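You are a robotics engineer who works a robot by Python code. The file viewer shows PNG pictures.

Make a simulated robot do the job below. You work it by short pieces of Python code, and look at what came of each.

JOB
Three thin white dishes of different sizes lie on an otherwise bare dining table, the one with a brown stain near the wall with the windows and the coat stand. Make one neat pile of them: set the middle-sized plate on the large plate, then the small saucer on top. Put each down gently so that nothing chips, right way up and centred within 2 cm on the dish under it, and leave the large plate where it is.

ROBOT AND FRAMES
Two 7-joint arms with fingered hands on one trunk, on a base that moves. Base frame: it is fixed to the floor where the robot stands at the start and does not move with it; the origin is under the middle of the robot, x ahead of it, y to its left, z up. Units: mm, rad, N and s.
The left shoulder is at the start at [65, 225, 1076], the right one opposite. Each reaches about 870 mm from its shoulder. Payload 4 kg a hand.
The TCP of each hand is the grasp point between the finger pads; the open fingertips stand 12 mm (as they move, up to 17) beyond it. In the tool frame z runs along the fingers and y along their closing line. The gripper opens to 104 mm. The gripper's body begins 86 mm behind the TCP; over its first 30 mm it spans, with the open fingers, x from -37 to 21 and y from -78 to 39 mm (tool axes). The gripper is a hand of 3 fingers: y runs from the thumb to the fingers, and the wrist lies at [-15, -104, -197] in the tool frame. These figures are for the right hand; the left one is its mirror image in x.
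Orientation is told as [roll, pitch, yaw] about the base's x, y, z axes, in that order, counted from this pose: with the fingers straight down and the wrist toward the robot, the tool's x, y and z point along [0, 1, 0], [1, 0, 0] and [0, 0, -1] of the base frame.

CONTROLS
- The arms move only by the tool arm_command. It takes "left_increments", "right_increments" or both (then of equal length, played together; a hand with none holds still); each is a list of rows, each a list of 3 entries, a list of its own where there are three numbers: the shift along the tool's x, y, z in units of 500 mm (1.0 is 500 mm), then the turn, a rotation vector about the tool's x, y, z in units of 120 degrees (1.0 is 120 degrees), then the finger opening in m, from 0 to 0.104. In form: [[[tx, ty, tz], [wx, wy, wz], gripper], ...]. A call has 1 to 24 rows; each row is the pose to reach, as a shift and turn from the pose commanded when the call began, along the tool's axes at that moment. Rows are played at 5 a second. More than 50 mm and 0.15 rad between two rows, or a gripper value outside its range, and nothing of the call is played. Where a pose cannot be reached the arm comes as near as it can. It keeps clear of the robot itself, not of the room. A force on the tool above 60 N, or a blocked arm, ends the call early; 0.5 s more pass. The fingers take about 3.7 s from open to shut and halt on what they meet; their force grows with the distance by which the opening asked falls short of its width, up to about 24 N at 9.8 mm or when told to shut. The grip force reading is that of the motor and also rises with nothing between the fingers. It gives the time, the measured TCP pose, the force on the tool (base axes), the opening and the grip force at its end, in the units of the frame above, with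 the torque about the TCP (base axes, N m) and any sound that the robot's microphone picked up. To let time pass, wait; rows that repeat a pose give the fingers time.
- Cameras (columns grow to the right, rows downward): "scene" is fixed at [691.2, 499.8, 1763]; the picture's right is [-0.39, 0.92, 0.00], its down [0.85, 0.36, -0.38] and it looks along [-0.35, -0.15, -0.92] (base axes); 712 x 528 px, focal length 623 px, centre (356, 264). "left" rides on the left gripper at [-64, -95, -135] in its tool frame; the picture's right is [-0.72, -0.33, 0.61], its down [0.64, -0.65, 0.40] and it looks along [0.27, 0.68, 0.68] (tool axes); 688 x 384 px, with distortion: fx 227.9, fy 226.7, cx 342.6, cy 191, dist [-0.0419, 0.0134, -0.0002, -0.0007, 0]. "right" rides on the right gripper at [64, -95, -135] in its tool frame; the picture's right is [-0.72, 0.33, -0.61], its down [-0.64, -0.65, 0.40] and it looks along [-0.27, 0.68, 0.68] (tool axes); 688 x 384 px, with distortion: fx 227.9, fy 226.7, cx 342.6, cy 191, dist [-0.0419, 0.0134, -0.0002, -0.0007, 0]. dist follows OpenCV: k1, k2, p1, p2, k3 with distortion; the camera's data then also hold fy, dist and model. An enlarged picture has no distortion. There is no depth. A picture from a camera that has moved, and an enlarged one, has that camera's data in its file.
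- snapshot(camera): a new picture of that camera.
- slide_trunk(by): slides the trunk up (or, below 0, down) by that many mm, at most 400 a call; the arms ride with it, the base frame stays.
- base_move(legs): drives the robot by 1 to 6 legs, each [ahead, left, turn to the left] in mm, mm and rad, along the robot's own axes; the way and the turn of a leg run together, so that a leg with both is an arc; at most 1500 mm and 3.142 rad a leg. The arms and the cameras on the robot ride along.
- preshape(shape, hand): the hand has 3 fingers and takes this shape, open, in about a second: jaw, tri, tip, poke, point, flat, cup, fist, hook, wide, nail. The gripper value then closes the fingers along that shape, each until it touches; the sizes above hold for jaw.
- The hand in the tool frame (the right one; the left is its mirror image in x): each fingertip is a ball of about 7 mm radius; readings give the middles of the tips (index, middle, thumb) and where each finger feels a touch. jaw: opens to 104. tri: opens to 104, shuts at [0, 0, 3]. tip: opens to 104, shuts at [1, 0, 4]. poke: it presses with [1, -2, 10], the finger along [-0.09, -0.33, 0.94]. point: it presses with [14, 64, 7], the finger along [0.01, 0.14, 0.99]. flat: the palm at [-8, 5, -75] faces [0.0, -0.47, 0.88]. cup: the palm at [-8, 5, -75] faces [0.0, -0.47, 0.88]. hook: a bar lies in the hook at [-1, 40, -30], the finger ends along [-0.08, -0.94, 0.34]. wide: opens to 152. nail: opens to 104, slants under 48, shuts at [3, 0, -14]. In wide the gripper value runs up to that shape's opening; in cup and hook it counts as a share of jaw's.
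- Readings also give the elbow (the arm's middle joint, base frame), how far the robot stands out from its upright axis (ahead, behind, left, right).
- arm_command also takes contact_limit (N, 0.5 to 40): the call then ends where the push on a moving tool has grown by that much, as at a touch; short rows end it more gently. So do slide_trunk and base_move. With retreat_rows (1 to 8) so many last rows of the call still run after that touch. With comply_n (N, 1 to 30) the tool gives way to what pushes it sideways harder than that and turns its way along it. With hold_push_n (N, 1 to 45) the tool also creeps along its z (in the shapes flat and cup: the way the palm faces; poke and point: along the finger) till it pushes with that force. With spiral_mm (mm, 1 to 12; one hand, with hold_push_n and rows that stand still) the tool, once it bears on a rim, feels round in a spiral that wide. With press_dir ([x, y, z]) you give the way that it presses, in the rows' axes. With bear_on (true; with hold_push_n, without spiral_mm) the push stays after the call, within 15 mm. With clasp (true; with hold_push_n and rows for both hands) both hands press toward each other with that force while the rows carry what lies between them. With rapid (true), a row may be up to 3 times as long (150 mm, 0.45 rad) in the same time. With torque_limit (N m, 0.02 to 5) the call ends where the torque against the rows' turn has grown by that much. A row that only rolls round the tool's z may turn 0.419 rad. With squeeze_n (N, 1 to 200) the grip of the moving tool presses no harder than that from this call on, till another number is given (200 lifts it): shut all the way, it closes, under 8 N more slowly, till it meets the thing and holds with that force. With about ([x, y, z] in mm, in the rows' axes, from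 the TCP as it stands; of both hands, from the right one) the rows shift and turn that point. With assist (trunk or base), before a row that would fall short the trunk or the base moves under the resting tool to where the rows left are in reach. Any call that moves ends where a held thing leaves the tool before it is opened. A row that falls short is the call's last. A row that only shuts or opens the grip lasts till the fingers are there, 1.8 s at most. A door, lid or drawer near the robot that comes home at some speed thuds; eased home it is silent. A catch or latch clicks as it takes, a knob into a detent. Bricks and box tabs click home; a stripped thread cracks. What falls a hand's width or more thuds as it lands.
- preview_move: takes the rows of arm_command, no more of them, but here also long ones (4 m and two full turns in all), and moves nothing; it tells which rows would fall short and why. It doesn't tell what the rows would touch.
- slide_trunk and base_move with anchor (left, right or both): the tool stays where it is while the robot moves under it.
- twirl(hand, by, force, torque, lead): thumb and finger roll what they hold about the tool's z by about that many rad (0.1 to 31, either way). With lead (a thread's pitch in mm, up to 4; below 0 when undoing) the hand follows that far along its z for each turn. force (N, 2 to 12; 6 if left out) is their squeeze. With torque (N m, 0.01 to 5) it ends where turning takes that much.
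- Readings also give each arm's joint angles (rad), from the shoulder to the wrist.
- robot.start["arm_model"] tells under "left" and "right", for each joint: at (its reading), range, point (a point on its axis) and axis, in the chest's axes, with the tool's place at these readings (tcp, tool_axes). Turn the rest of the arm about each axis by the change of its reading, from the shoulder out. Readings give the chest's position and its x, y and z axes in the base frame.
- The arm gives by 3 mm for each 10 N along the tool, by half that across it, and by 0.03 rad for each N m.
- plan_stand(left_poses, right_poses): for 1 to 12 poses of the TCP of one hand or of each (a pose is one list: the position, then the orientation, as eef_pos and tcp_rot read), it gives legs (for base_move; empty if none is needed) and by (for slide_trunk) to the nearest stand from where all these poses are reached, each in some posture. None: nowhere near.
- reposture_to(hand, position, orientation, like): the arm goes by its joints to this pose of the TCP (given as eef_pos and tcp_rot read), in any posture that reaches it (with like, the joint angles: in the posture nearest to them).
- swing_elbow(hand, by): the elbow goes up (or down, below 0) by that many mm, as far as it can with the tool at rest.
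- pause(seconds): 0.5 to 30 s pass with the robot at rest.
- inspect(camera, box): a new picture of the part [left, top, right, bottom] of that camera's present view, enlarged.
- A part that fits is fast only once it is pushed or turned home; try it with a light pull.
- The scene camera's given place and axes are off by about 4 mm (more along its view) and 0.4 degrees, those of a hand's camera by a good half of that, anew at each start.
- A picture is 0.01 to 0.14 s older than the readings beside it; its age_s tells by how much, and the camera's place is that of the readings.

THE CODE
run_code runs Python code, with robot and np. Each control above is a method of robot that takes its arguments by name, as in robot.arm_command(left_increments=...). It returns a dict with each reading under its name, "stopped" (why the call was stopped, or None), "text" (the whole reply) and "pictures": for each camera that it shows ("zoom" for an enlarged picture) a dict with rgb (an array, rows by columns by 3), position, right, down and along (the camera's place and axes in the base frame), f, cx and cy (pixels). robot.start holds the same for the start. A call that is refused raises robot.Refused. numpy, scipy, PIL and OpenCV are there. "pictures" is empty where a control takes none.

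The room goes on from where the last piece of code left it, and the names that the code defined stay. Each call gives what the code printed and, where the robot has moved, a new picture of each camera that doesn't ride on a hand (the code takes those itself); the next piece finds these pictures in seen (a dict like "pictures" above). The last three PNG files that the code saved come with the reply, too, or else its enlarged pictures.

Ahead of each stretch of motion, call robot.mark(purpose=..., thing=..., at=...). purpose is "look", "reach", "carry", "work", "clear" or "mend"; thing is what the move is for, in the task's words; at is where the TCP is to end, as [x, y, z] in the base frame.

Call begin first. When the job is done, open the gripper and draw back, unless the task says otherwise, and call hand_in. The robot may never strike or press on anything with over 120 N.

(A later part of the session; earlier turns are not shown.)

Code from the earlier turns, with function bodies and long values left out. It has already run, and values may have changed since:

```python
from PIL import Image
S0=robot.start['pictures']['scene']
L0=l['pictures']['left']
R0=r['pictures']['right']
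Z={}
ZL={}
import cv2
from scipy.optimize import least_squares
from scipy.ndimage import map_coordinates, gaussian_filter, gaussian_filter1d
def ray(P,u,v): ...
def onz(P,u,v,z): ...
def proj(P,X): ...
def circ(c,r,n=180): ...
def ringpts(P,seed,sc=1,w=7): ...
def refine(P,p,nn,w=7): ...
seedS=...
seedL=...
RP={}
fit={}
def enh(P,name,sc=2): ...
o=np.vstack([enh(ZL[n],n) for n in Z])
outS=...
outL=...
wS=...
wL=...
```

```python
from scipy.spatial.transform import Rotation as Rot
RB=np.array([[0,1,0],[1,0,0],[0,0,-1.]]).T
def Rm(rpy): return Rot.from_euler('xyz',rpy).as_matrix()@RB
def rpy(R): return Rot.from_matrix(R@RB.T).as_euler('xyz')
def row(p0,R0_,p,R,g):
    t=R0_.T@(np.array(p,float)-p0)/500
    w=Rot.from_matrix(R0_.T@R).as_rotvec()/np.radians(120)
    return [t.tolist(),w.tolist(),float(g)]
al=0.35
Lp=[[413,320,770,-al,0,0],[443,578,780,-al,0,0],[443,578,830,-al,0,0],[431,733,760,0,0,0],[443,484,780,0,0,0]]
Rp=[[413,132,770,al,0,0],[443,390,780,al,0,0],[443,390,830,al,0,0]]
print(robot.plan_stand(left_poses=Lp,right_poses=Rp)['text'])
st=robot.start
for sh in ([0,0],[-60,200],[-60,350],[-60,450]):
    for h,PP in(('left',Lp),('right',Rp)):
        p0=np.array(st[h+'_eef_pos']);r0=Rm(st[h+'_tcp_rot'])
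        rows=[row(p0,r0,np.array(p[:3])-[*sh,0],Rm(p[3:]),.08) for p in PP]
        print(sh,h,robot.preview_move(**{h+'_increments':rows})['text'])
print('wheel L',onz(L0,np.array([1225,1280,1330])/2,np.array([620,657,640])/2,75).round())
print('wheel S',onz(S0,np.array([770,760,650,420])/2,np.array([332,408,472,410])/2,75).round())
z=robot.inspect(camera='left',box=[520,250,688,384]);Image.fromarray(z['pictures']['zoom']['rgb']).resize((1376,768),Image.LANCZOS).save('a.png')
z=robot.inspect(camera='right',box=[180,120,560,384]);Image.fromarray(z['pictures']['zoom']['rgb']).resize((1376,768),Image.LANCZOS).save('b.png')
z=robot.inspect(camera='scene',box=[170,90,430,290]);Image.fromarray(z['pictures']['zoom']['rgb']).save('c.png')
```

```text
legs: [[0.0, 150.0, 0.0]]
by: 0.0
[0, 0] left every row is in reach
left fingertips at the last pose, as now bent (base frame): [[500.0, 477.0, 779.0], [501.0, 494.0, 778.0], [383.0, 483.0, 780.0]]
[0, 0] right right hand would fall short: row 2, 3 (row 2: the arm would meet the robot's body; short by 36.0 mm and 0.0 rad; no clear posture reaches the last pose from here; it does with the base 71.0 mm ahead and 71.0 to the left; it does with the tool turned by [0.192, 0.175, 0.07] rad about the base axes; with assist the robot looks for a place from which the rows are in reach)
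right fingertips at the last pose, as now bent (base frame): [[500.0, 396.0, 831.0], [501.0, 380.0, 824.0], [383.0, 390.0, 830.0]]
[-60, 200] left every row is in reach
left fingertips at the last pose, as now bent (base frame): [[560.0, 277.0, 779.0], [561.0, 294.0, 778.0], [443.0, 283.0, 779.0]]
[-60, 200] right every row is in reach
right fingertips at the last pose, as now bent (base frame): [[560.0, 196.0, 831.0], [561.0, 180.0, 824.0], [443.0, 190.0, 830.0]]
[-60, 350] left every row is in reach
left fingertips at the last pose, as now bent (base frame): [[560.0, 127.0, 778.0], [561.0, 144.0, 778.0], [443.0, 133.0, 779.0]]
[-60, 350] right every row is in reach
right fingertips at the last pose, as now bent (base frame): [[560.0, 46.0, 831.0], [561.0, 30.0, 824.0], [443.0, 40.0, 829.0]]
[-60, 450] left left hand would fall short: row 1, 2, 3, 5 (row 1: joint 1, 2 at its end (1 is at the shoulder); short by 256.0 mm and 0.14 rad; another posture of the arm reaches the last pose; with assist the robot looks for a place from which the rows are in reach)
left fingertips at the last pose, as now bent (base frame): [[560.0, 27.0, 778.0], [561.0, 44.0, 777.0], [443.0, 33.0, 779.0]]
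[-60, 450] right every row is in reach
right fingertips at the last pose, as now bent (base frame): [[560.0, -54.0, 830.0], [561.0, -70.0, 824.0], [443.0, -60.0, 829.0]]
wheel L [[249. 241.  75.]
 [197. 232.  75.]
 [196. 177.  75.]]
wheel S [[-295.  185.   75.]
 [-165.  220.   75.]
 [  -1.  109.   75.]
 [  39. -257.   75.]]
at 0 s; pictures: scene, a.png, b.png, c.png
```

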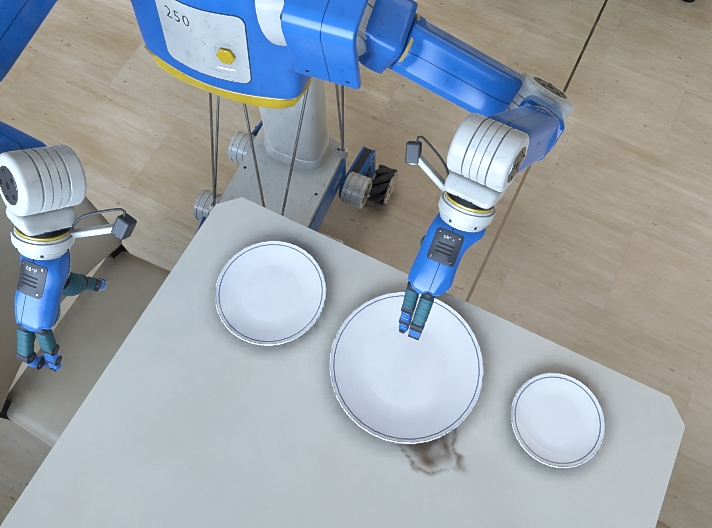

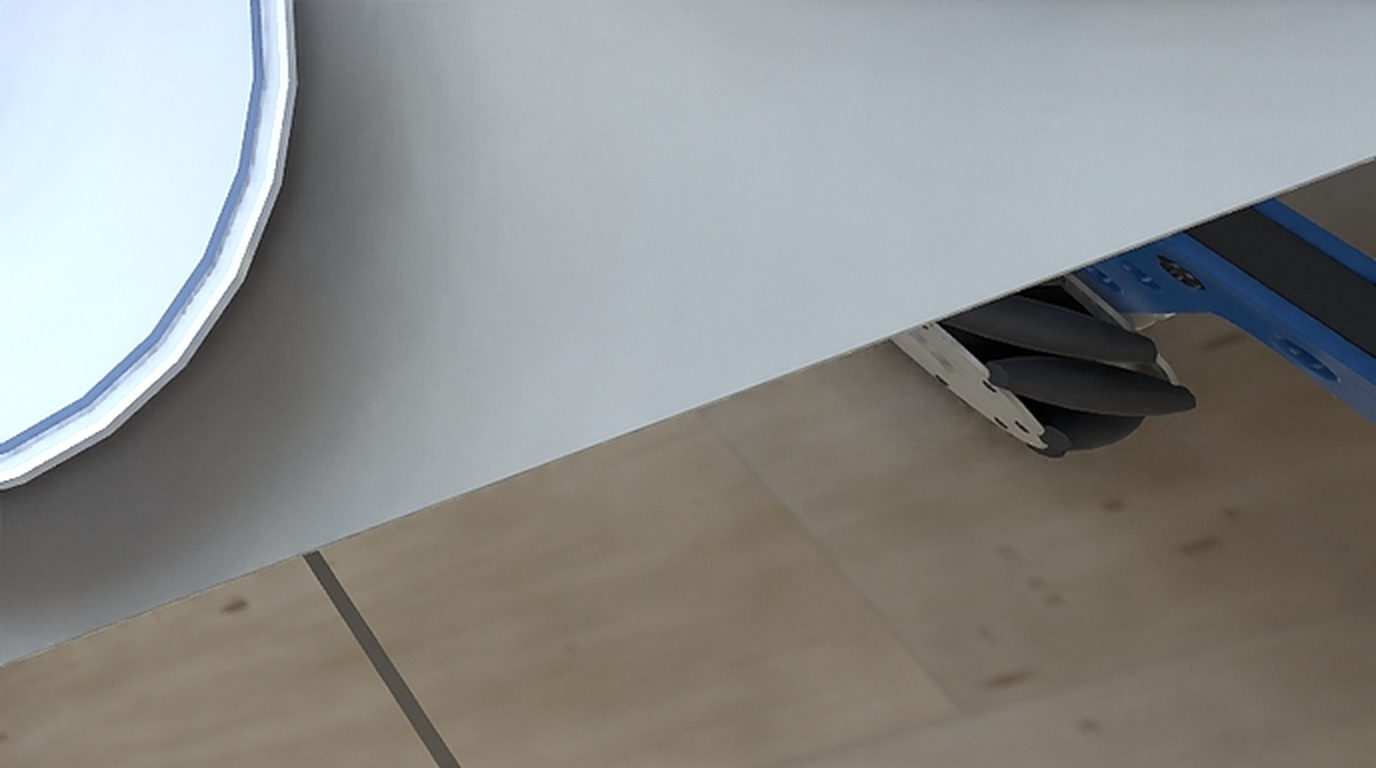

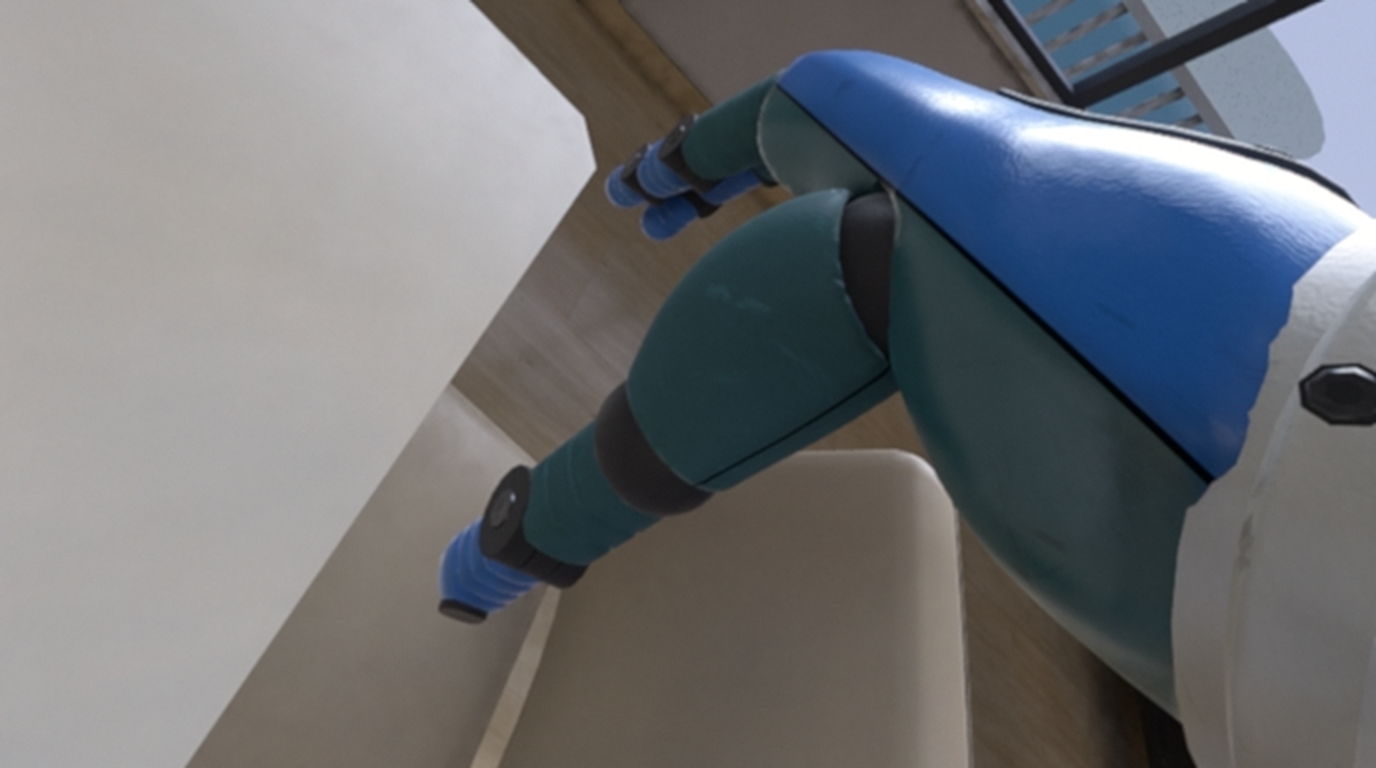

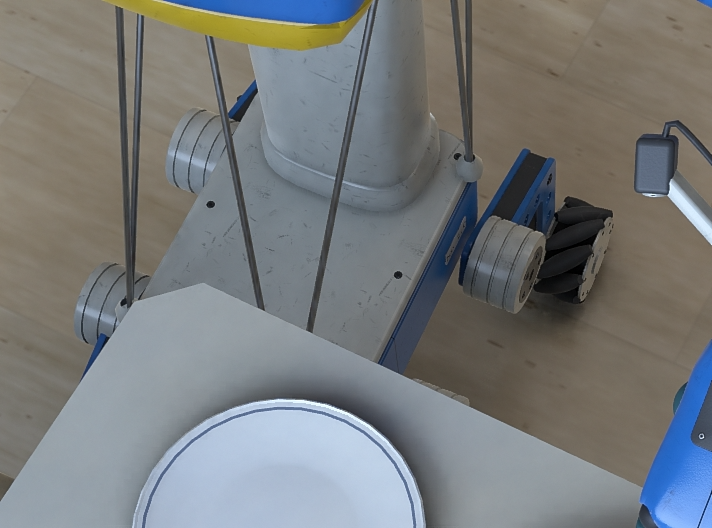

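```python
robot.mark(purpose='reach',thing='middle-sized plate',at=[413,226,765])
r=robot.base_move(legs=[[-60,330,0]]);print(r['text'])
r=robot.preshape(shape='tip',hand='left')
r=robot.preshape(shape='tip',hand='right');print(r['text'])
last=r
L1=robot.snapshot(camera='left')['pictures']['left'];R1=robot.snapshot(camera='right')['pictures']['right']
Image.fromarray(L1['rgb']).resize((1376,768),Image.LANCZOS).save('l.png');Image.fromarray(R1['rgb']).resize((1376,768),Image.LANCZOS).save('r.png')
```

```text
time: 2.7
left_eef_pos: [331.5, 798.3, 977.9]
left_tcp_rot: [-0.005, 0.004, -0.008]
left_ft_force: [-0.3, 0.5, 0.8]
left_torque: [0.02, 0.01, -0.04]
left_finger_gap: 103.6
left_finger_force: 0.2
left_shape: jaw
left_fingertips: [[-5.3, 58.0, 2.9], [11.2, 58.4, 4.5], [0.4, -59.2, 1.9]]
left_joint angles: [-0.227, 1.152, 0.855, 2.162, 1.363, -1.665, 0.215]
left_elbow: [-14.1, 852.5, 967.2]
right_eef_pos: [550.3, 389.2, 977.2]
right_tcp_rot: [-0.004, 0.002, -0.008]
right_ft_force: [-0.3, 0.4, 0.4]
right_torque: [0.0, -0.01, 0.02]
right_finger_gap: 103.7
right_finger_force: 0.1
right_shape: jaw
right_fingertips: [[6.0, 57.7, 3.3], [-12.1, 59.6, 4.2], [0.4, -59.1, 2.2]]
right_joint angles: [1.393, 0.386, -0.857, 1.555, 0.768, -1.759, 1.169]
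right_elbow: [348.8, 88.6, 1059.3]
trunk travel left (down, up): [-491.0, 449.0]
robot x, y, heading: [-58.7, 325.1, -0.007]
stands out: [684.0, 317.0, 595.0, 306.0]
chest position: [-56.9, 328.9, 1075.1]
chest axes: [[1.0, -0.0062, -0.0021], [0.0062, 1.0, -0.003], [0.0021, 0.0029, 1.0]]
time: 4.5
left_eef_pos: [331.8, 796.4, 978.8]
left_tcp_rot: [-0.003, 0.004, -0.008]
left_ft_force: [-0.7, 0.5, 0.1]
left_torque: [-0.02, 0.0, 0.05]
left_finger_gap: 103.9
left_finger_force: 0.1
left_shape: tip
left_fingertips: [[-1.4, 58.4, 2.5], [9.4, -2.7, -46.9], [0.0, -59.8, 2.2]]
left_joint angles: [-0.227, 1.152, 0.855, 2.162, 1.363, -1.665, 0.215]
left_elbow: [-14.1, 852.5, 967.2]
right_eef_pos: [549.7, 387.8, 976.5]
right_tcp_rot: [-0.002, 0.002, -0.008]
right_ft_force: [-0.1, -0.9, 0.2]
right_torque: [0.01, 0.01, 0.01]
right_finger_gap: 102.9
right_finger_force: 0.0
right_shape: tip
right_fingertips: [[1.1, 58.0, 4.3], [-8.5, -2.9, -45.7], [0.4, -59.1, 2.2]]
right_joint angles: [1.393, 0.386, -0.857, 1.555, 0.768, -1.759, 1.169]
right_elbow: [348.8, 88.6, 1059.3]
trunk travel left (down, up): [-491.0, 449.0]
robot x, y, heading: [-58.7, 324.7, -0.007]
stands out: [675.0, 317.0, 594.0, 307.0]
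chest position: [-56.5, 328.5, 1076.7]
chest axes: [[1.0, -0.0064, -0.0021], [0.0064, 1.0, -0.0021], [0.0021, 0.0021, 1.0]]
at 4 s; pictures: scene, l.png, r.png
```

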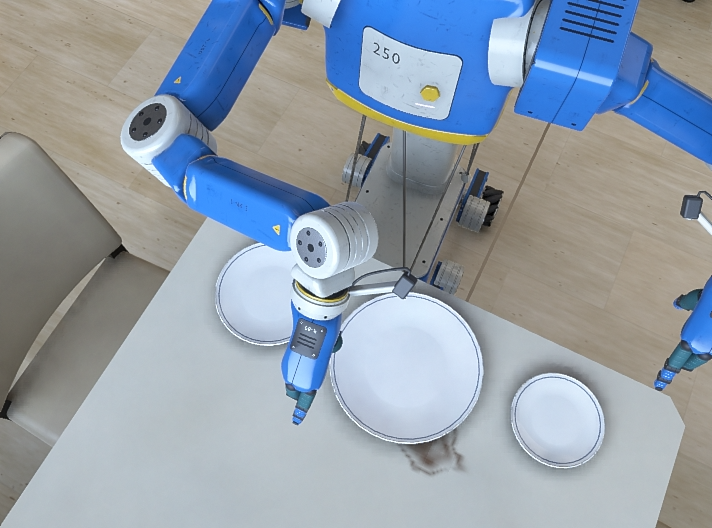

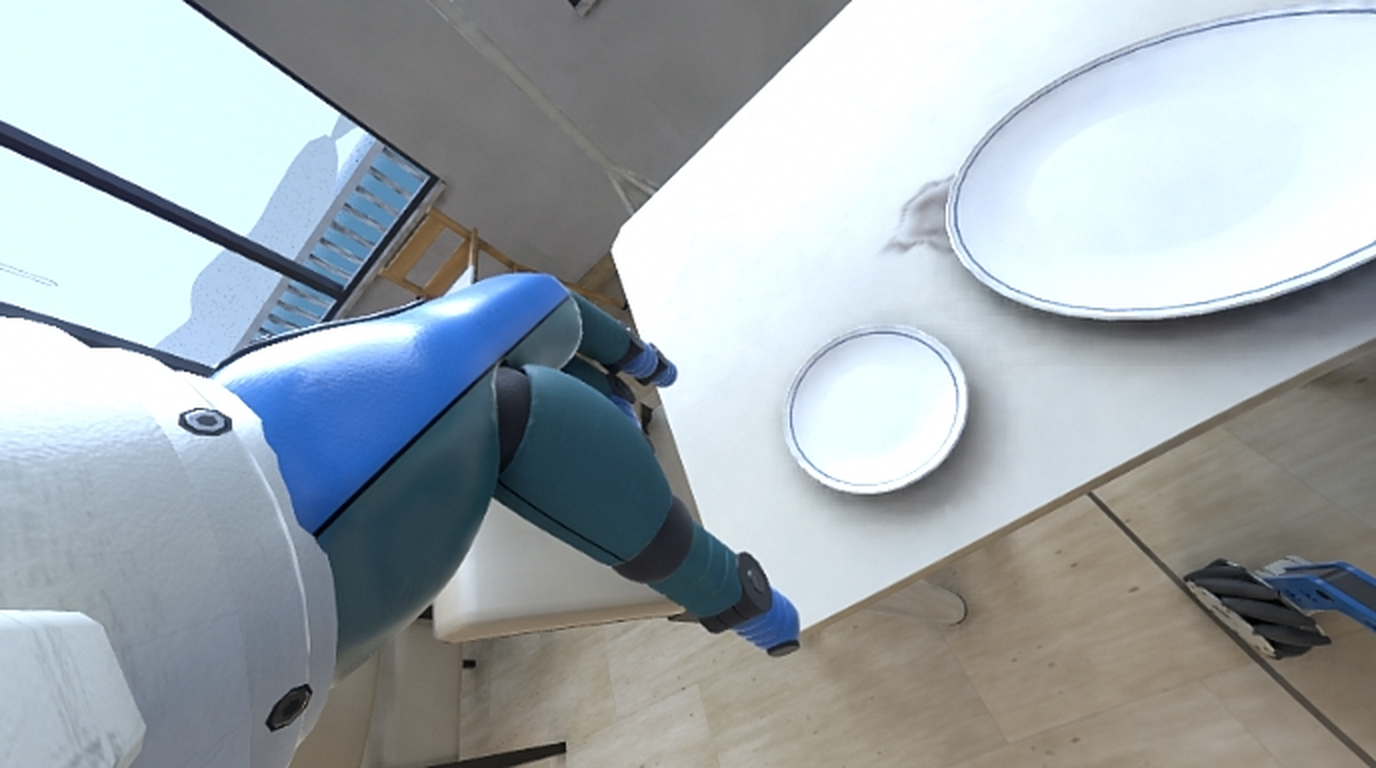

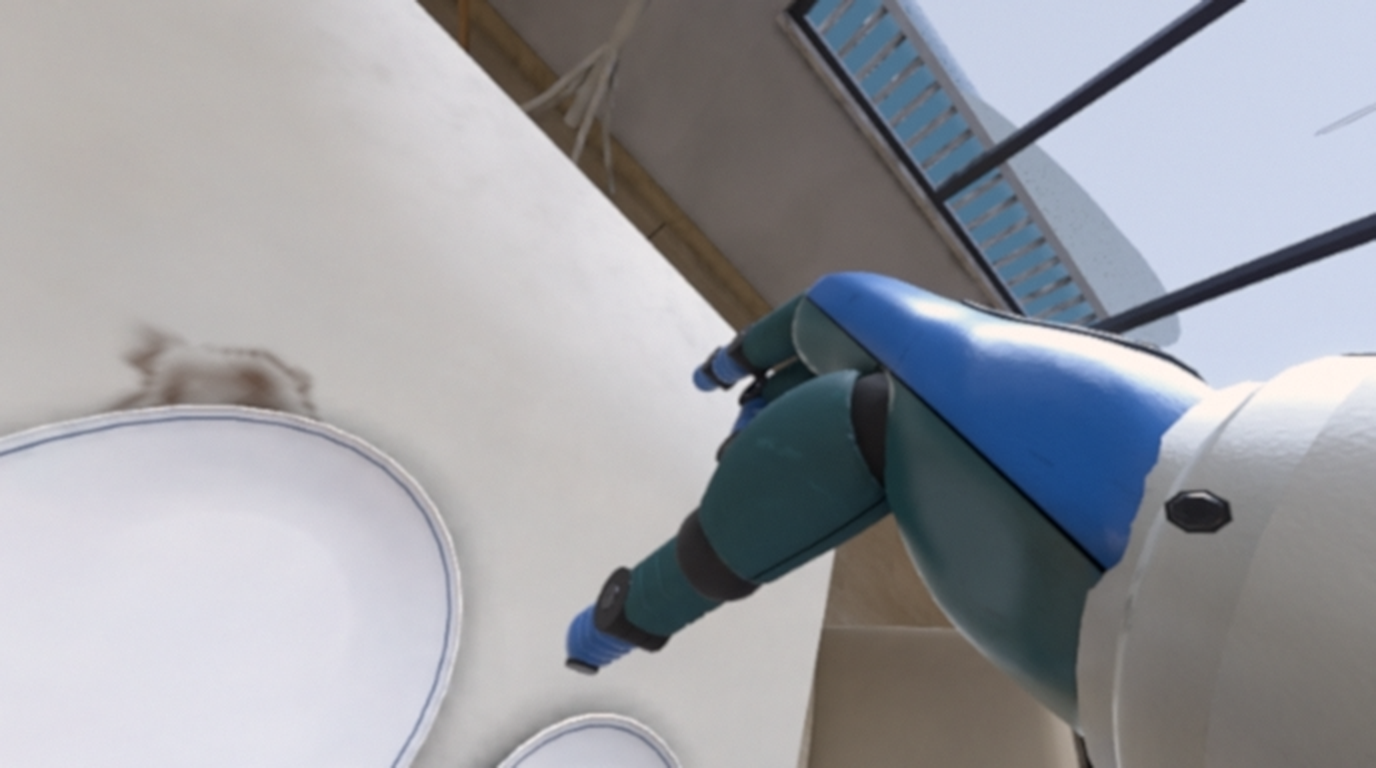

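```python
OBS=[]  # (cam, dish, P, pts)
for n in Z:
    OBS.append(('scene',n,Z[n],RP[n][0]));OBS.append(('left',n,ZL[n],RP[n][1]))
def track(P,f,w=8):
    X=circ(f[:3],f[3],240);X2=circ(f[:3],f[3]+1,240)
    ok=((X-P['position'])@P['along'])>20
    p=proj(P,X);t=np.roll(p,-1,0)-np.roll(p,1,0);nn=np.stack([t[:,1],-t[:,0]],-1);nn/=np.linalg.norm(nn,axis=1,keepdims=True)
    return refine(P,p[ok],nn[ok],w)
def look(cam,f,Pf=None,m=12):
    Pf=Pf or robot.snapshot(camera=cam)['pictures'][cam]
    H,W=Pf['rgb'].shape[:2]
    X=circ(f[:3],f[3]+m);X=X[((X-Pf['position'])@Pf['along'])>20]
    p=proj(Pf,X);p=p[(p[:,0]>0)&(p[:,0]<W)&(p[:,1]>0)&(p[:,1]<H)]
    b=[int(p[:,0].min()),int(p[:,1].min()),int(p[:,0].max()),int(p[:,1].max())]
    return robot.inspect(camera=cam,box=b)['pictures']['zoom']
def show(P,name,pts=None,sc=2):
    im=cv2.resize(P['rgb'],None,fx=sc,fy=sc,interpolation=cv2.INTER_CUBIC)
    if pts is not None:
        for q in pts:
            if abs(q).max()<5000: cv2.circle(im,(int((q[0]+.5)*sc),int((q[1]+.5)*sc)),1,(255,0,0),-1)
    Image.fromarray(im).save(name)
for i,(cam,n) in enumerate((('left','small'),('left','big'),('right','big'))):
    P=look(cam,fit[n]);q=track(P,fit[n],10);OBS.append((cam,n,P,q));show(P,f'o{i}.png',q);print(cam,n,len(q))
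def corr(P,e):
    Q=dict(P);M=np.stack([P['right'],P['down'],P['along']],1)
    M2=M@Rot.from_rotvec(np.radians(e[3:6])).as_matrix()
    Q['position']=P['position']+M@e[:3];Q['right'],Q['down'],Q['along']=M2.T
    return Q
cams=['scene','left','right'];names=['mid','big','small']
def bundle():
    def res(x):
        o=[]
        for cam,n,P,q in OBS:
            e=x[12+6*cams.index(cam):][:6];p=x[4*names.index(n):][:4]
            X=onz(corr(P,e),q[:,0],q[:,1],p[2]);o.append((np.hypot(X[:,0]-p[0],X[:,1]-p[1])-p[3])/0.3/np.sqrt(240/8))
        for i,s in enumerate((1,.6,.6)):
            e=x[12+6*i:][:6];o.append(e[:3]/(3*s));o.append(e[3:]/(.3*s))
        return np.concatenate(o)
    f=least_squares(res,np.concatenate([*[fit[n] for n in names],np.zeros(18)]),loss='soft_l1')
    sd=np.sqrt(np.diag(np.linalg.inv(f.jac.T@f.jac)))
    for i,n in enumerate(names): print(n,f.x[4*i:4*i+4].round(1),sd[4*i:4*i+4].round(1))
    for i,c in enumerate(cams): print(c,f.x[12+6*i:][:6].round(2))
    print('cost',f.cost)
    return f.x
X=bundle()
```

```text
left small 75
left big 171
right big 54
mid [411.6 227.7 767.9  87.6] [1.7 1.6 1.9 0.2]
big [438.7 485.8 771.1 117.5] [1.7 1.5 1.7 0.1]
small [425.3 736.9 765.2  66.7] [1.7 1.6 1.7 0.1]
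scene [ 1.9  -0.32 -2.59  0.11  0.02 -0.4 ]
left [ 1.15  0.8  -1.04 -0.51 -0.06 -0.44]
right [ 0.31 -0.81  1.92  0.06  0.08  0.02]
cost 13.737546002031834
at 4 s; pictures: o0.png, o1.png, o2.png
```

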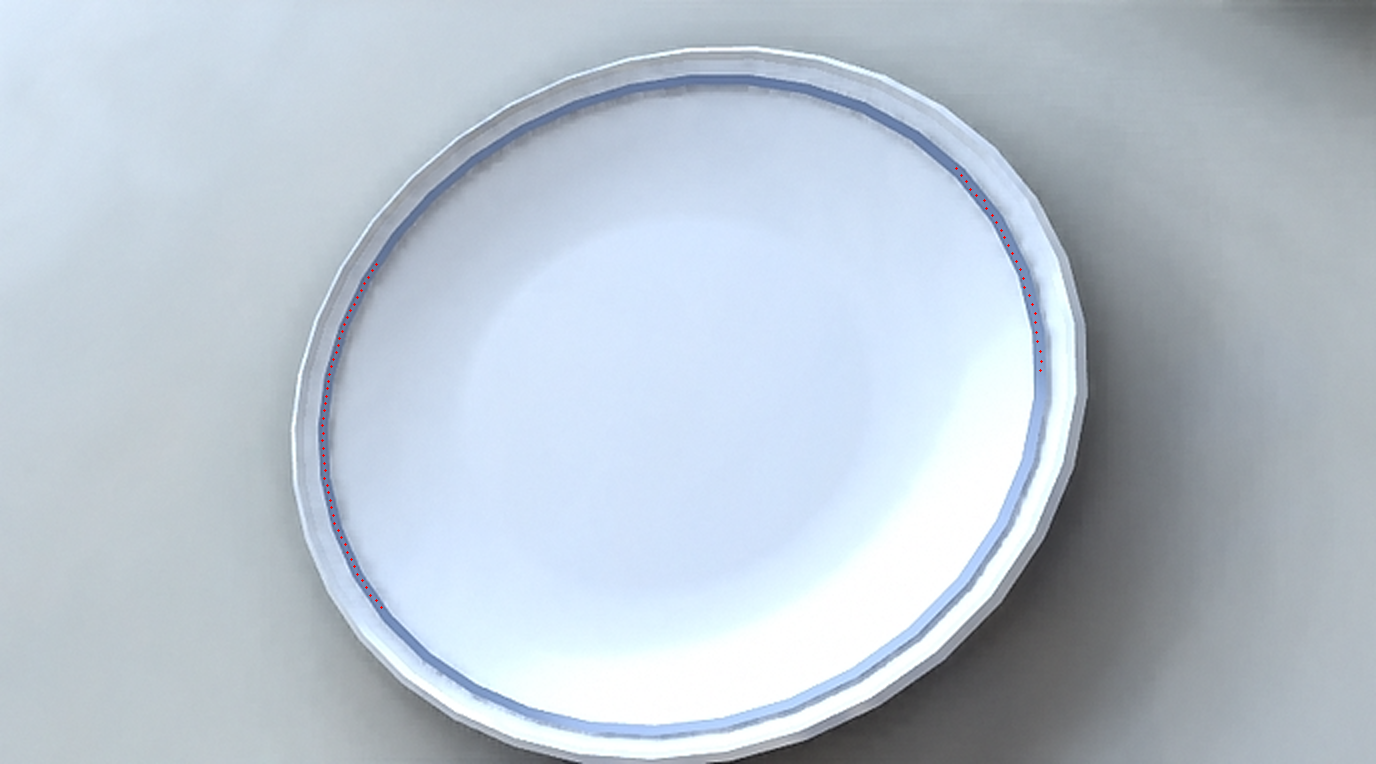

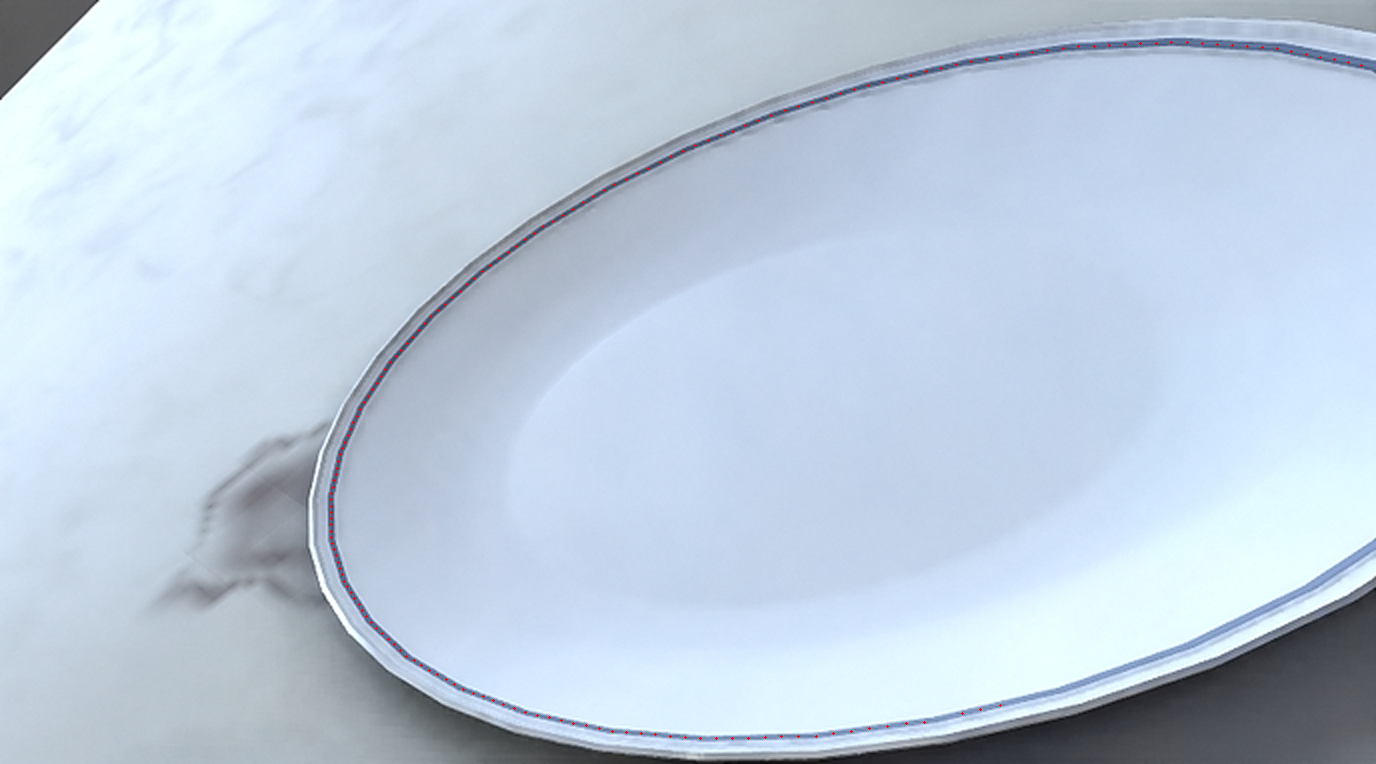

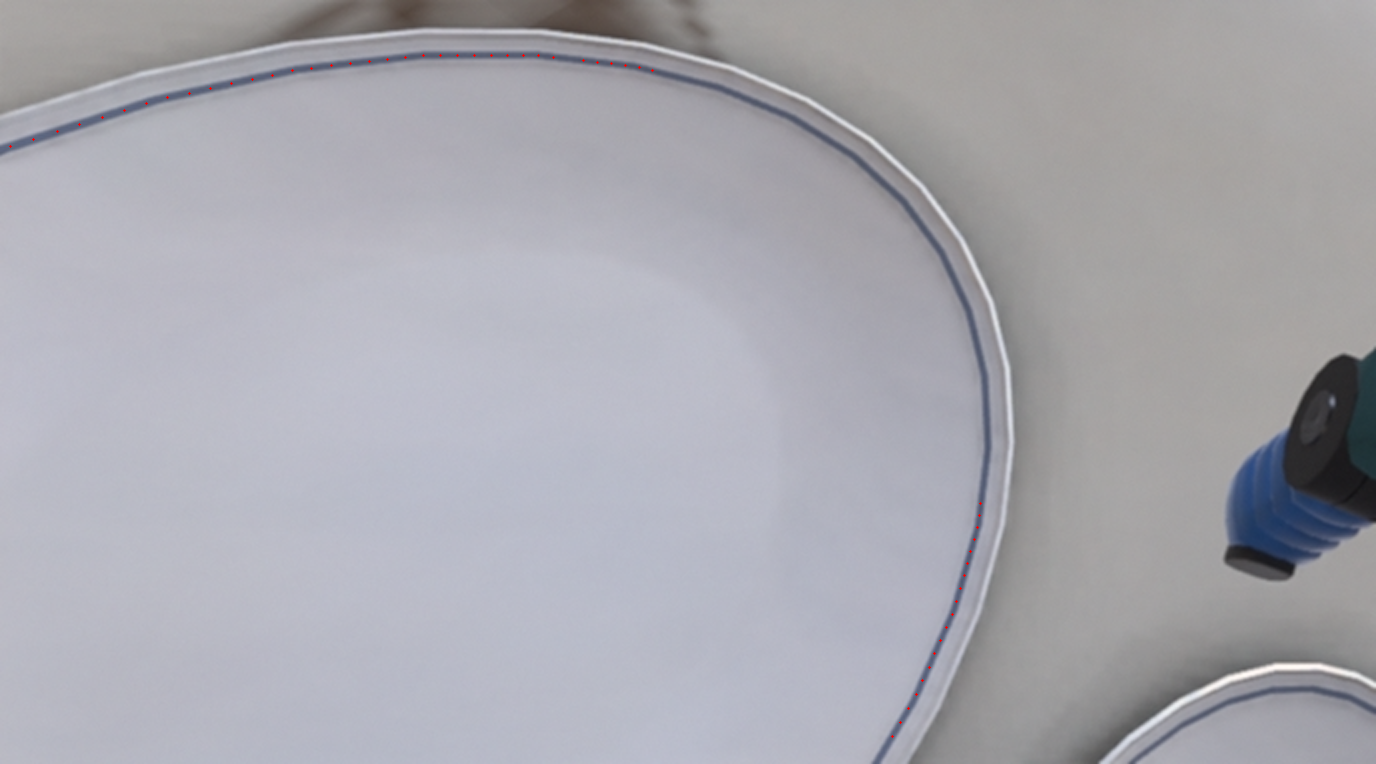

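```python
def refine(P,p,nn,w=7):
    im=P['rgb'].astype(float);H,W=im.shape[:2]
    out=[]
    s=np.arange(-w,w+.01,.25)
    for q,n in zip(p,nn):
        xy=q+s[:,None]*n
        if xy.min()<1 or xy[:,0].max()>W-2 or xy[:,1].max()>H-2: continue
        r=map_coordinates(im[...,0],[xy[:,1],xy[:,0]],order=1);b=map_coordinates(im[...,2],[xy[:,1],xy[:,0]],order=1)
        g=gaussian_filter1d(r-0.5*b,5);i=np.argmin(g)
        if 3<i<len(s)-4 and 18<b[i]-r[i]<90 and r[i]>45 and r[:i].max()>r[i]+22 and r[i:].max()>r[i]+22: out.append(xy[i])
    return np.array(out)
def upd(X):
    global E
    for i,n in enumerate(names): fit[n]=X[4*i:4*i+4].copy()
    E={c:X[12+6*i:][:6] for i,c in enumerate(cams)}
upd(X)
OBS=[(c,n,P,track(corr(P,E[c]),fit[n],7)) for c,n,P,q in OBS]
print([len(o[3]) for o in OBS])
X=bundle();upd(X)
def pose(h,r=None):
    r=r or last
    return np.array(r[h+'_eef_pos'],float),Rm(r[h+'_tcp_rot'])
def tips(h,r=None):
    r=r or last;p,R=pose(h,r)
    return p+np.array(r[h+'_fingertips'])@R.T
def bez(C,t):
    C=[np.array(c,float) for c in C]
    while len(C)>1: C=[a*(1-t)+b*t for a,b in zip(C[:-1],C[1:])]
    return C[0]
def path(h,p1,R1,g,n,via=(),g0=None):
    p0,R0_=pose(h);C=[p0,*via,p1]
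    ts=np.linspace(0,1,200);PP=np.array([bez(C,t) for t in ts]);L=np.r_[0,np.cumsum(np.linalg.norm(np.diff(PP,axis=0),axis=1))]
    w=Rot.from_matrix(R0_.T@R1).as_rotvec();rows=[]
    for k in range(1,n+1):
        s=(1-np.cos(np.pi*k/n))/2;t=np.interp(s*L[-1],L,ts)
        rows.append(row(p0,R0_,bez(C,t),R0_@Rot.from_rotvec(w*s).as_matrix(),g if g0 is None else g0+(g-g0)*k/n))
    return rows
al=0.33;G=0.076
c=fit['mid']
rl=path('left',[c[0],c[1]+106,805],Rm([-al,0,0]),G,19,via=[[c[0],c[1]+150,930]])
rr=path('right',[c[0],c[1]-106,805],Rm([al,0,0]),G,19,via=[[c[0]+10,c[1]-106,940]])
print(robot.preview_move(left_increments=rl,right_increments=rr)['text'])
b=fit['big']
ex=lambda h,s:[row(*pose(h),p,Rm([-s*al,0,0]),G) for p in ([c[0],c[1]+s*92,768],[c[0],c[1]+s*92,815],[b[0],b[1]+s*92,815],[b[0],b[1]+s*92,776])]
print(robot.preview_move(left_increments=rl+ex('left',1),right_increments=rr+ex('right',-1)))
```

```text
[240, 186, 225, 195, 240, 240, 240, 189, 111]
mid [411.6 227.6 767.7  87.7] [1.7 1.6 2.  0.2]
big [438.4 485.9 771.2 117.5] [1.7 1.5 1.7 0.1]
small [424.6 737.  765.4  66.7] [1.7 1.5 1.7 0.1]
scene [ 2.03 -0.28 -2.89  0.12  0.   -0.49]
left [ 1.17  0.66 -1.32 -0.57 -0.07 -0.45]
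right [ 0.13 -0.81  2.36  0.06  0.08  0.03]
cost 17.29658623018422
every row is in reach
left fingertips at the last pose, as now bent (base frame): [[469.0, 333.0, 804.0], [408.0, 358.0, 847.0], [351.0, 334.0, 803.0]]
right fingertips at the last pose, as now bent (base frame): [[469.0, 124.0, 803.0], [408.0, 98.0, 845.0], [352.0, 122.0, 804.0]]
{'stopped': None, 'text': 'every row is in reach\nleft fingertips at the last pose, as now bent (base frame): [[496.0, 578.0, 776.0], [435.0, 603.0, 818.0], [378.0, 578.0, 775.0]]\nright fingertips at the last pose, as now bent (base frame): [[495.0, 396.0, 774.0], [434.0, 371.0, 816.0], [378.0, 395.0, 775.0]]', 'every row is in reach': '', 'left fingertips at the last pose, as now bent (base frame)': [[496.0, 578.0, 776.0], [435.0, 603.0, 818.0], [378.0, 578.0, 775.0]], 'right fingertips at the last pose, as now bent (base frame)': [[495.0, 396.0, 774.0], [434.0, 371.0, 816.0], [378.0, 395.0, 775.0]], 'pictures': {}}
at 4 s; pictures: scene
```

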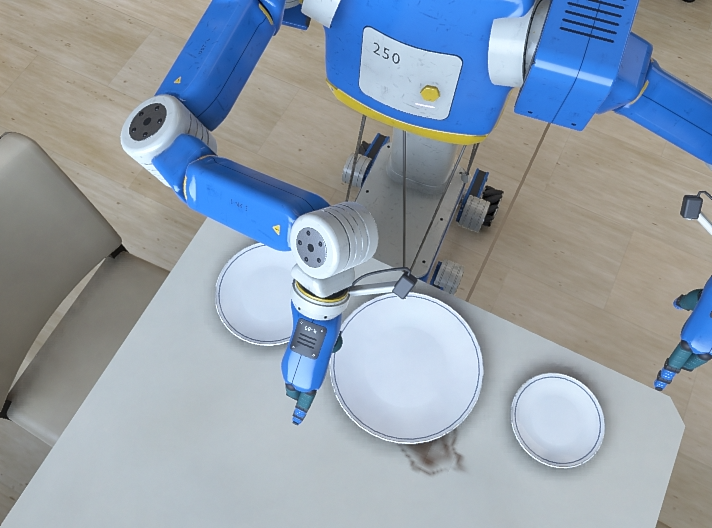

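```python
robot.mark(purpose='reach',thing='middle-sized plate',at=[float(c[0]),float(c[1]-106),805])
last=robot.arm_command(left_increments=rl,right_increments=rr);print(last['text'])
def both():
    L=robot.snapshot(camera='left')['pictures']['left'];R=robot.snapshot(camera='right')['pictures']['right']
    show(L,'l.png');show(R,'r.png');return L,R
L2,R2=both()
print(tips('left').round(1),tips('right').round(1))
```

```text
time: 9.3
left_eef_pos: [411.3, 333.3, 807.2]
left_tcp_rot: [-0.328, -0.004, 0.003]
left_ft_force: [-0.2, -0.1, 0.2]
left_torque: [0.01, 0.0, 0.0]
left_finger_gap: 78.1
left_finger_force: 0.0
left_shape: tip
left_fingertips: [[-0.1, 44.7, 3.8], [9.4, -2.7, -46.9], [-0.7, -45.8, 3.4]]
left_joint angles: [0.649, 0.674, -0.845, 2.272, 0.443, -1.513, 1.412]
left_elbow: [225.1, 708.3, 888.3]
right_eef_pos: [410.4, 121.8, 805.6]
right_tcp_rot: [0.331, -0.002, 0.004]
right_ft_force: [0.5, -0.4, 1.0]
right_torque: [-0.02, 0.01, 0.0]
right_finger_gap: 74.8
right_finger_force: 0.0
right_shape: tip
right_fingertips: [[0.2, 44.4, 3.7], [-8.7, -4.3, -47.5], [-0.2, -45.9, 3.0]]
right_joint angles: [0.192, 1.14, -0.344, 2.325, 0.829, -1.119, 1.035]
right_elbow: [81.3, -182.8, 941.9]
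left joints allow a turn about the tool's z of: [4.363, -1.396]
right joints allow a turn about the tool's z of: [1.92, -3.84]
trunk travel left (down, up): [-491.0, 449.0]
robot x, y, heading: [-58.7, 324.7, -0.007]
stands out: [529.0, 317.0, 458.0, 588.0]
chest position: [-55.9, 325.5, 1074.7]
chest axes: [[1.0, -0.0064, -0.002], [0.0064, 1.0, 0.0008], [0.002, -0.0008, 1.0]]
[[456.  332.1 803.8]
 [408.4 357.3 848.6]
 [365.5 331.4 804. ]] [[454.8 123.4 802.3]
 [406.1  98.1 847.7]
 [364.5 122.4 802.6]]
at 9 s; pictures: scene, l.png, r.png
```

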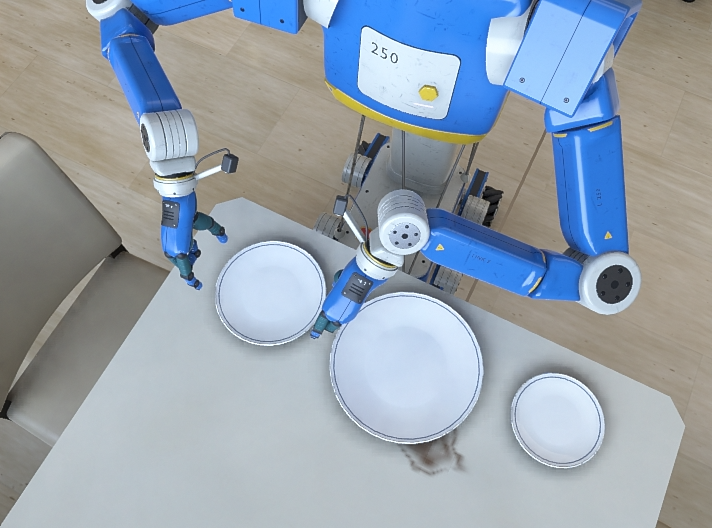

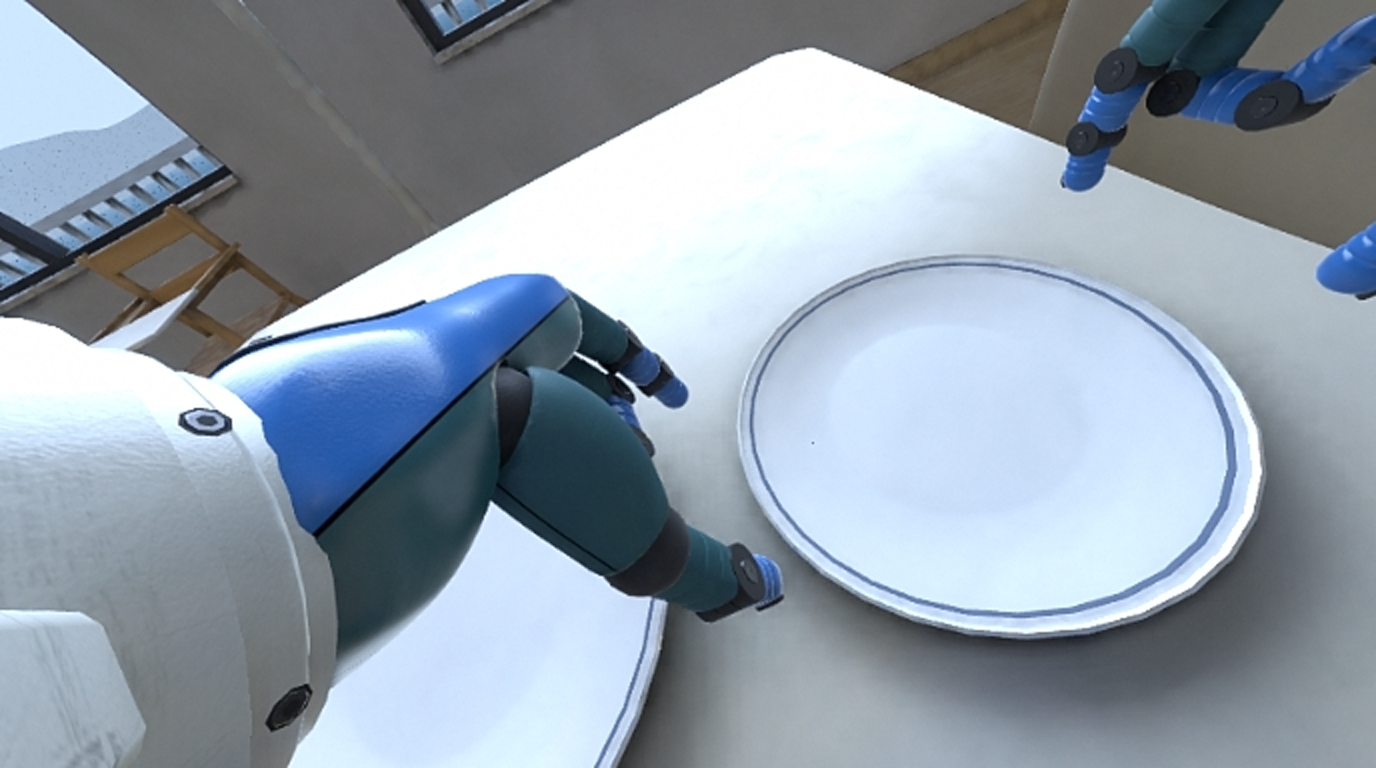

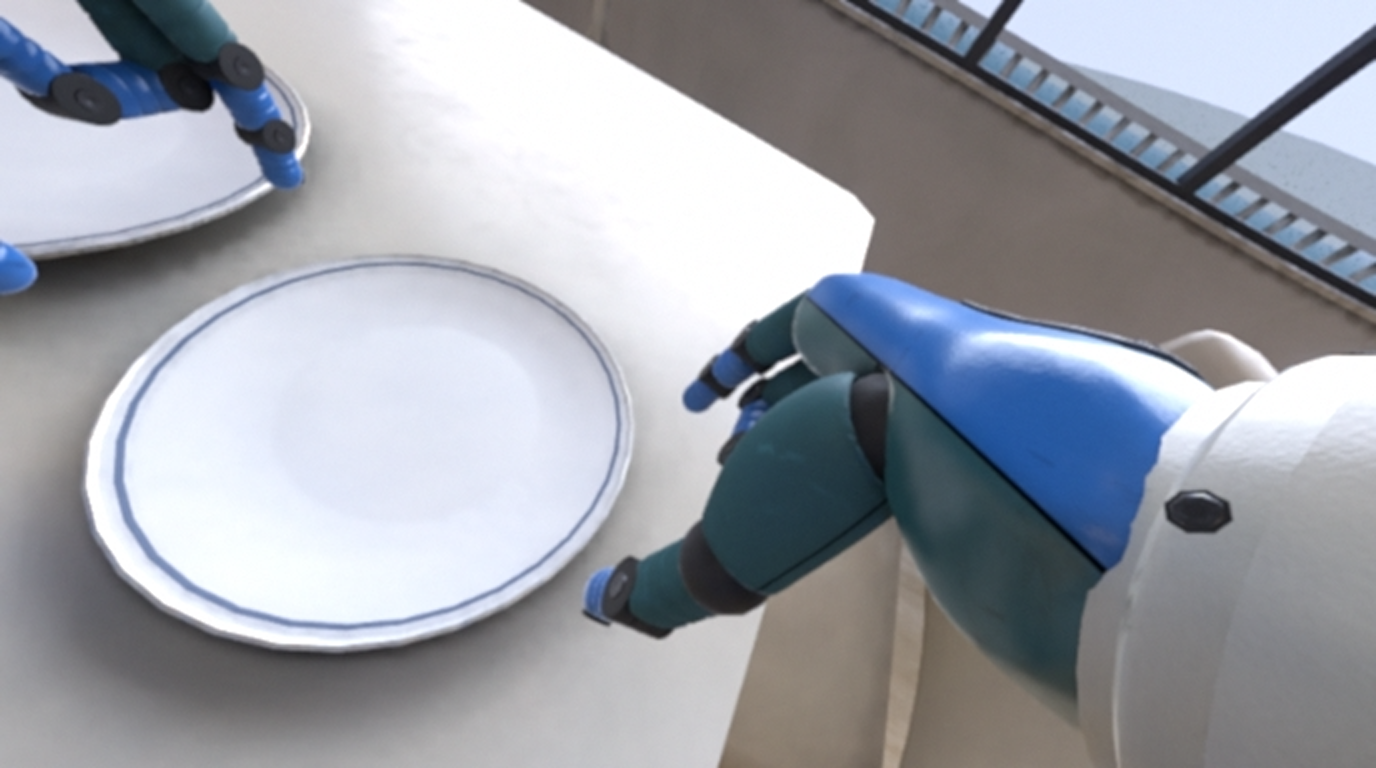

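```python
PL=look('left',fit['mid'],L2);PR=look('right',fit['mid'],R2)
for cam,P in (('left',PL),('right',PR)):
    q=track(corr(P,E[cam]),fit['mid'],9);OBS.append((cam,'mid',P,q));print(len(q))
X=bundle();upd(X)
A=robot.inspect(camera='left',box=[500,20,688,160])['pictures']['zoom']
B=robot.inspect(camera='right',box=[0,20,188,160])['pictures']['zoom']
def ball(P,c,r=7):
    d=c-P['position'];d/=np.linalg.norm(d);u=np.cross(d,[0,0,1]);u/=np.linalg.norm(u);v=np.cross(d,u)
    a=np.linspace(0,6.283,40)[:,None]
    return proj(P,c+r*(np.cos(a)*u+np.sin(a)*v))
show(A,'a.png',np.vstack([ball(corr(A,E['left']),t) for t in tips('right')]))
show(B,'b.png',np.vstack([ball(corr(B,E['right']),t) for t in tips('left')]))
Cc=robot.inspect(camera='left',box=[430,230,640,340])['pictures']['zoom'];show(Cc,'c.png')
```

```text
169
171
mid [407.5 221.6 768.   88.2] [1.9 1.1 0.9 0.1]
big [435.3 480.8 772.6 117.7] [1.9 1.1 0.8 0.1]
small [421.6 732.  766.9  66.7] [1.9 1.1 0.9 0.1]
scene [ 1.2  -1.14 -4.43  0.38 -0.13 -0.41]
left [ 3.9  -1.72 -5.62 -0.63  0.08 -0.38]
right [ 6.22  0.15  0.55 -0.52 -0.13 -0.12]
cost 87.7014889237221
at 9 s; pictures: a.png, b.png, c.png
```

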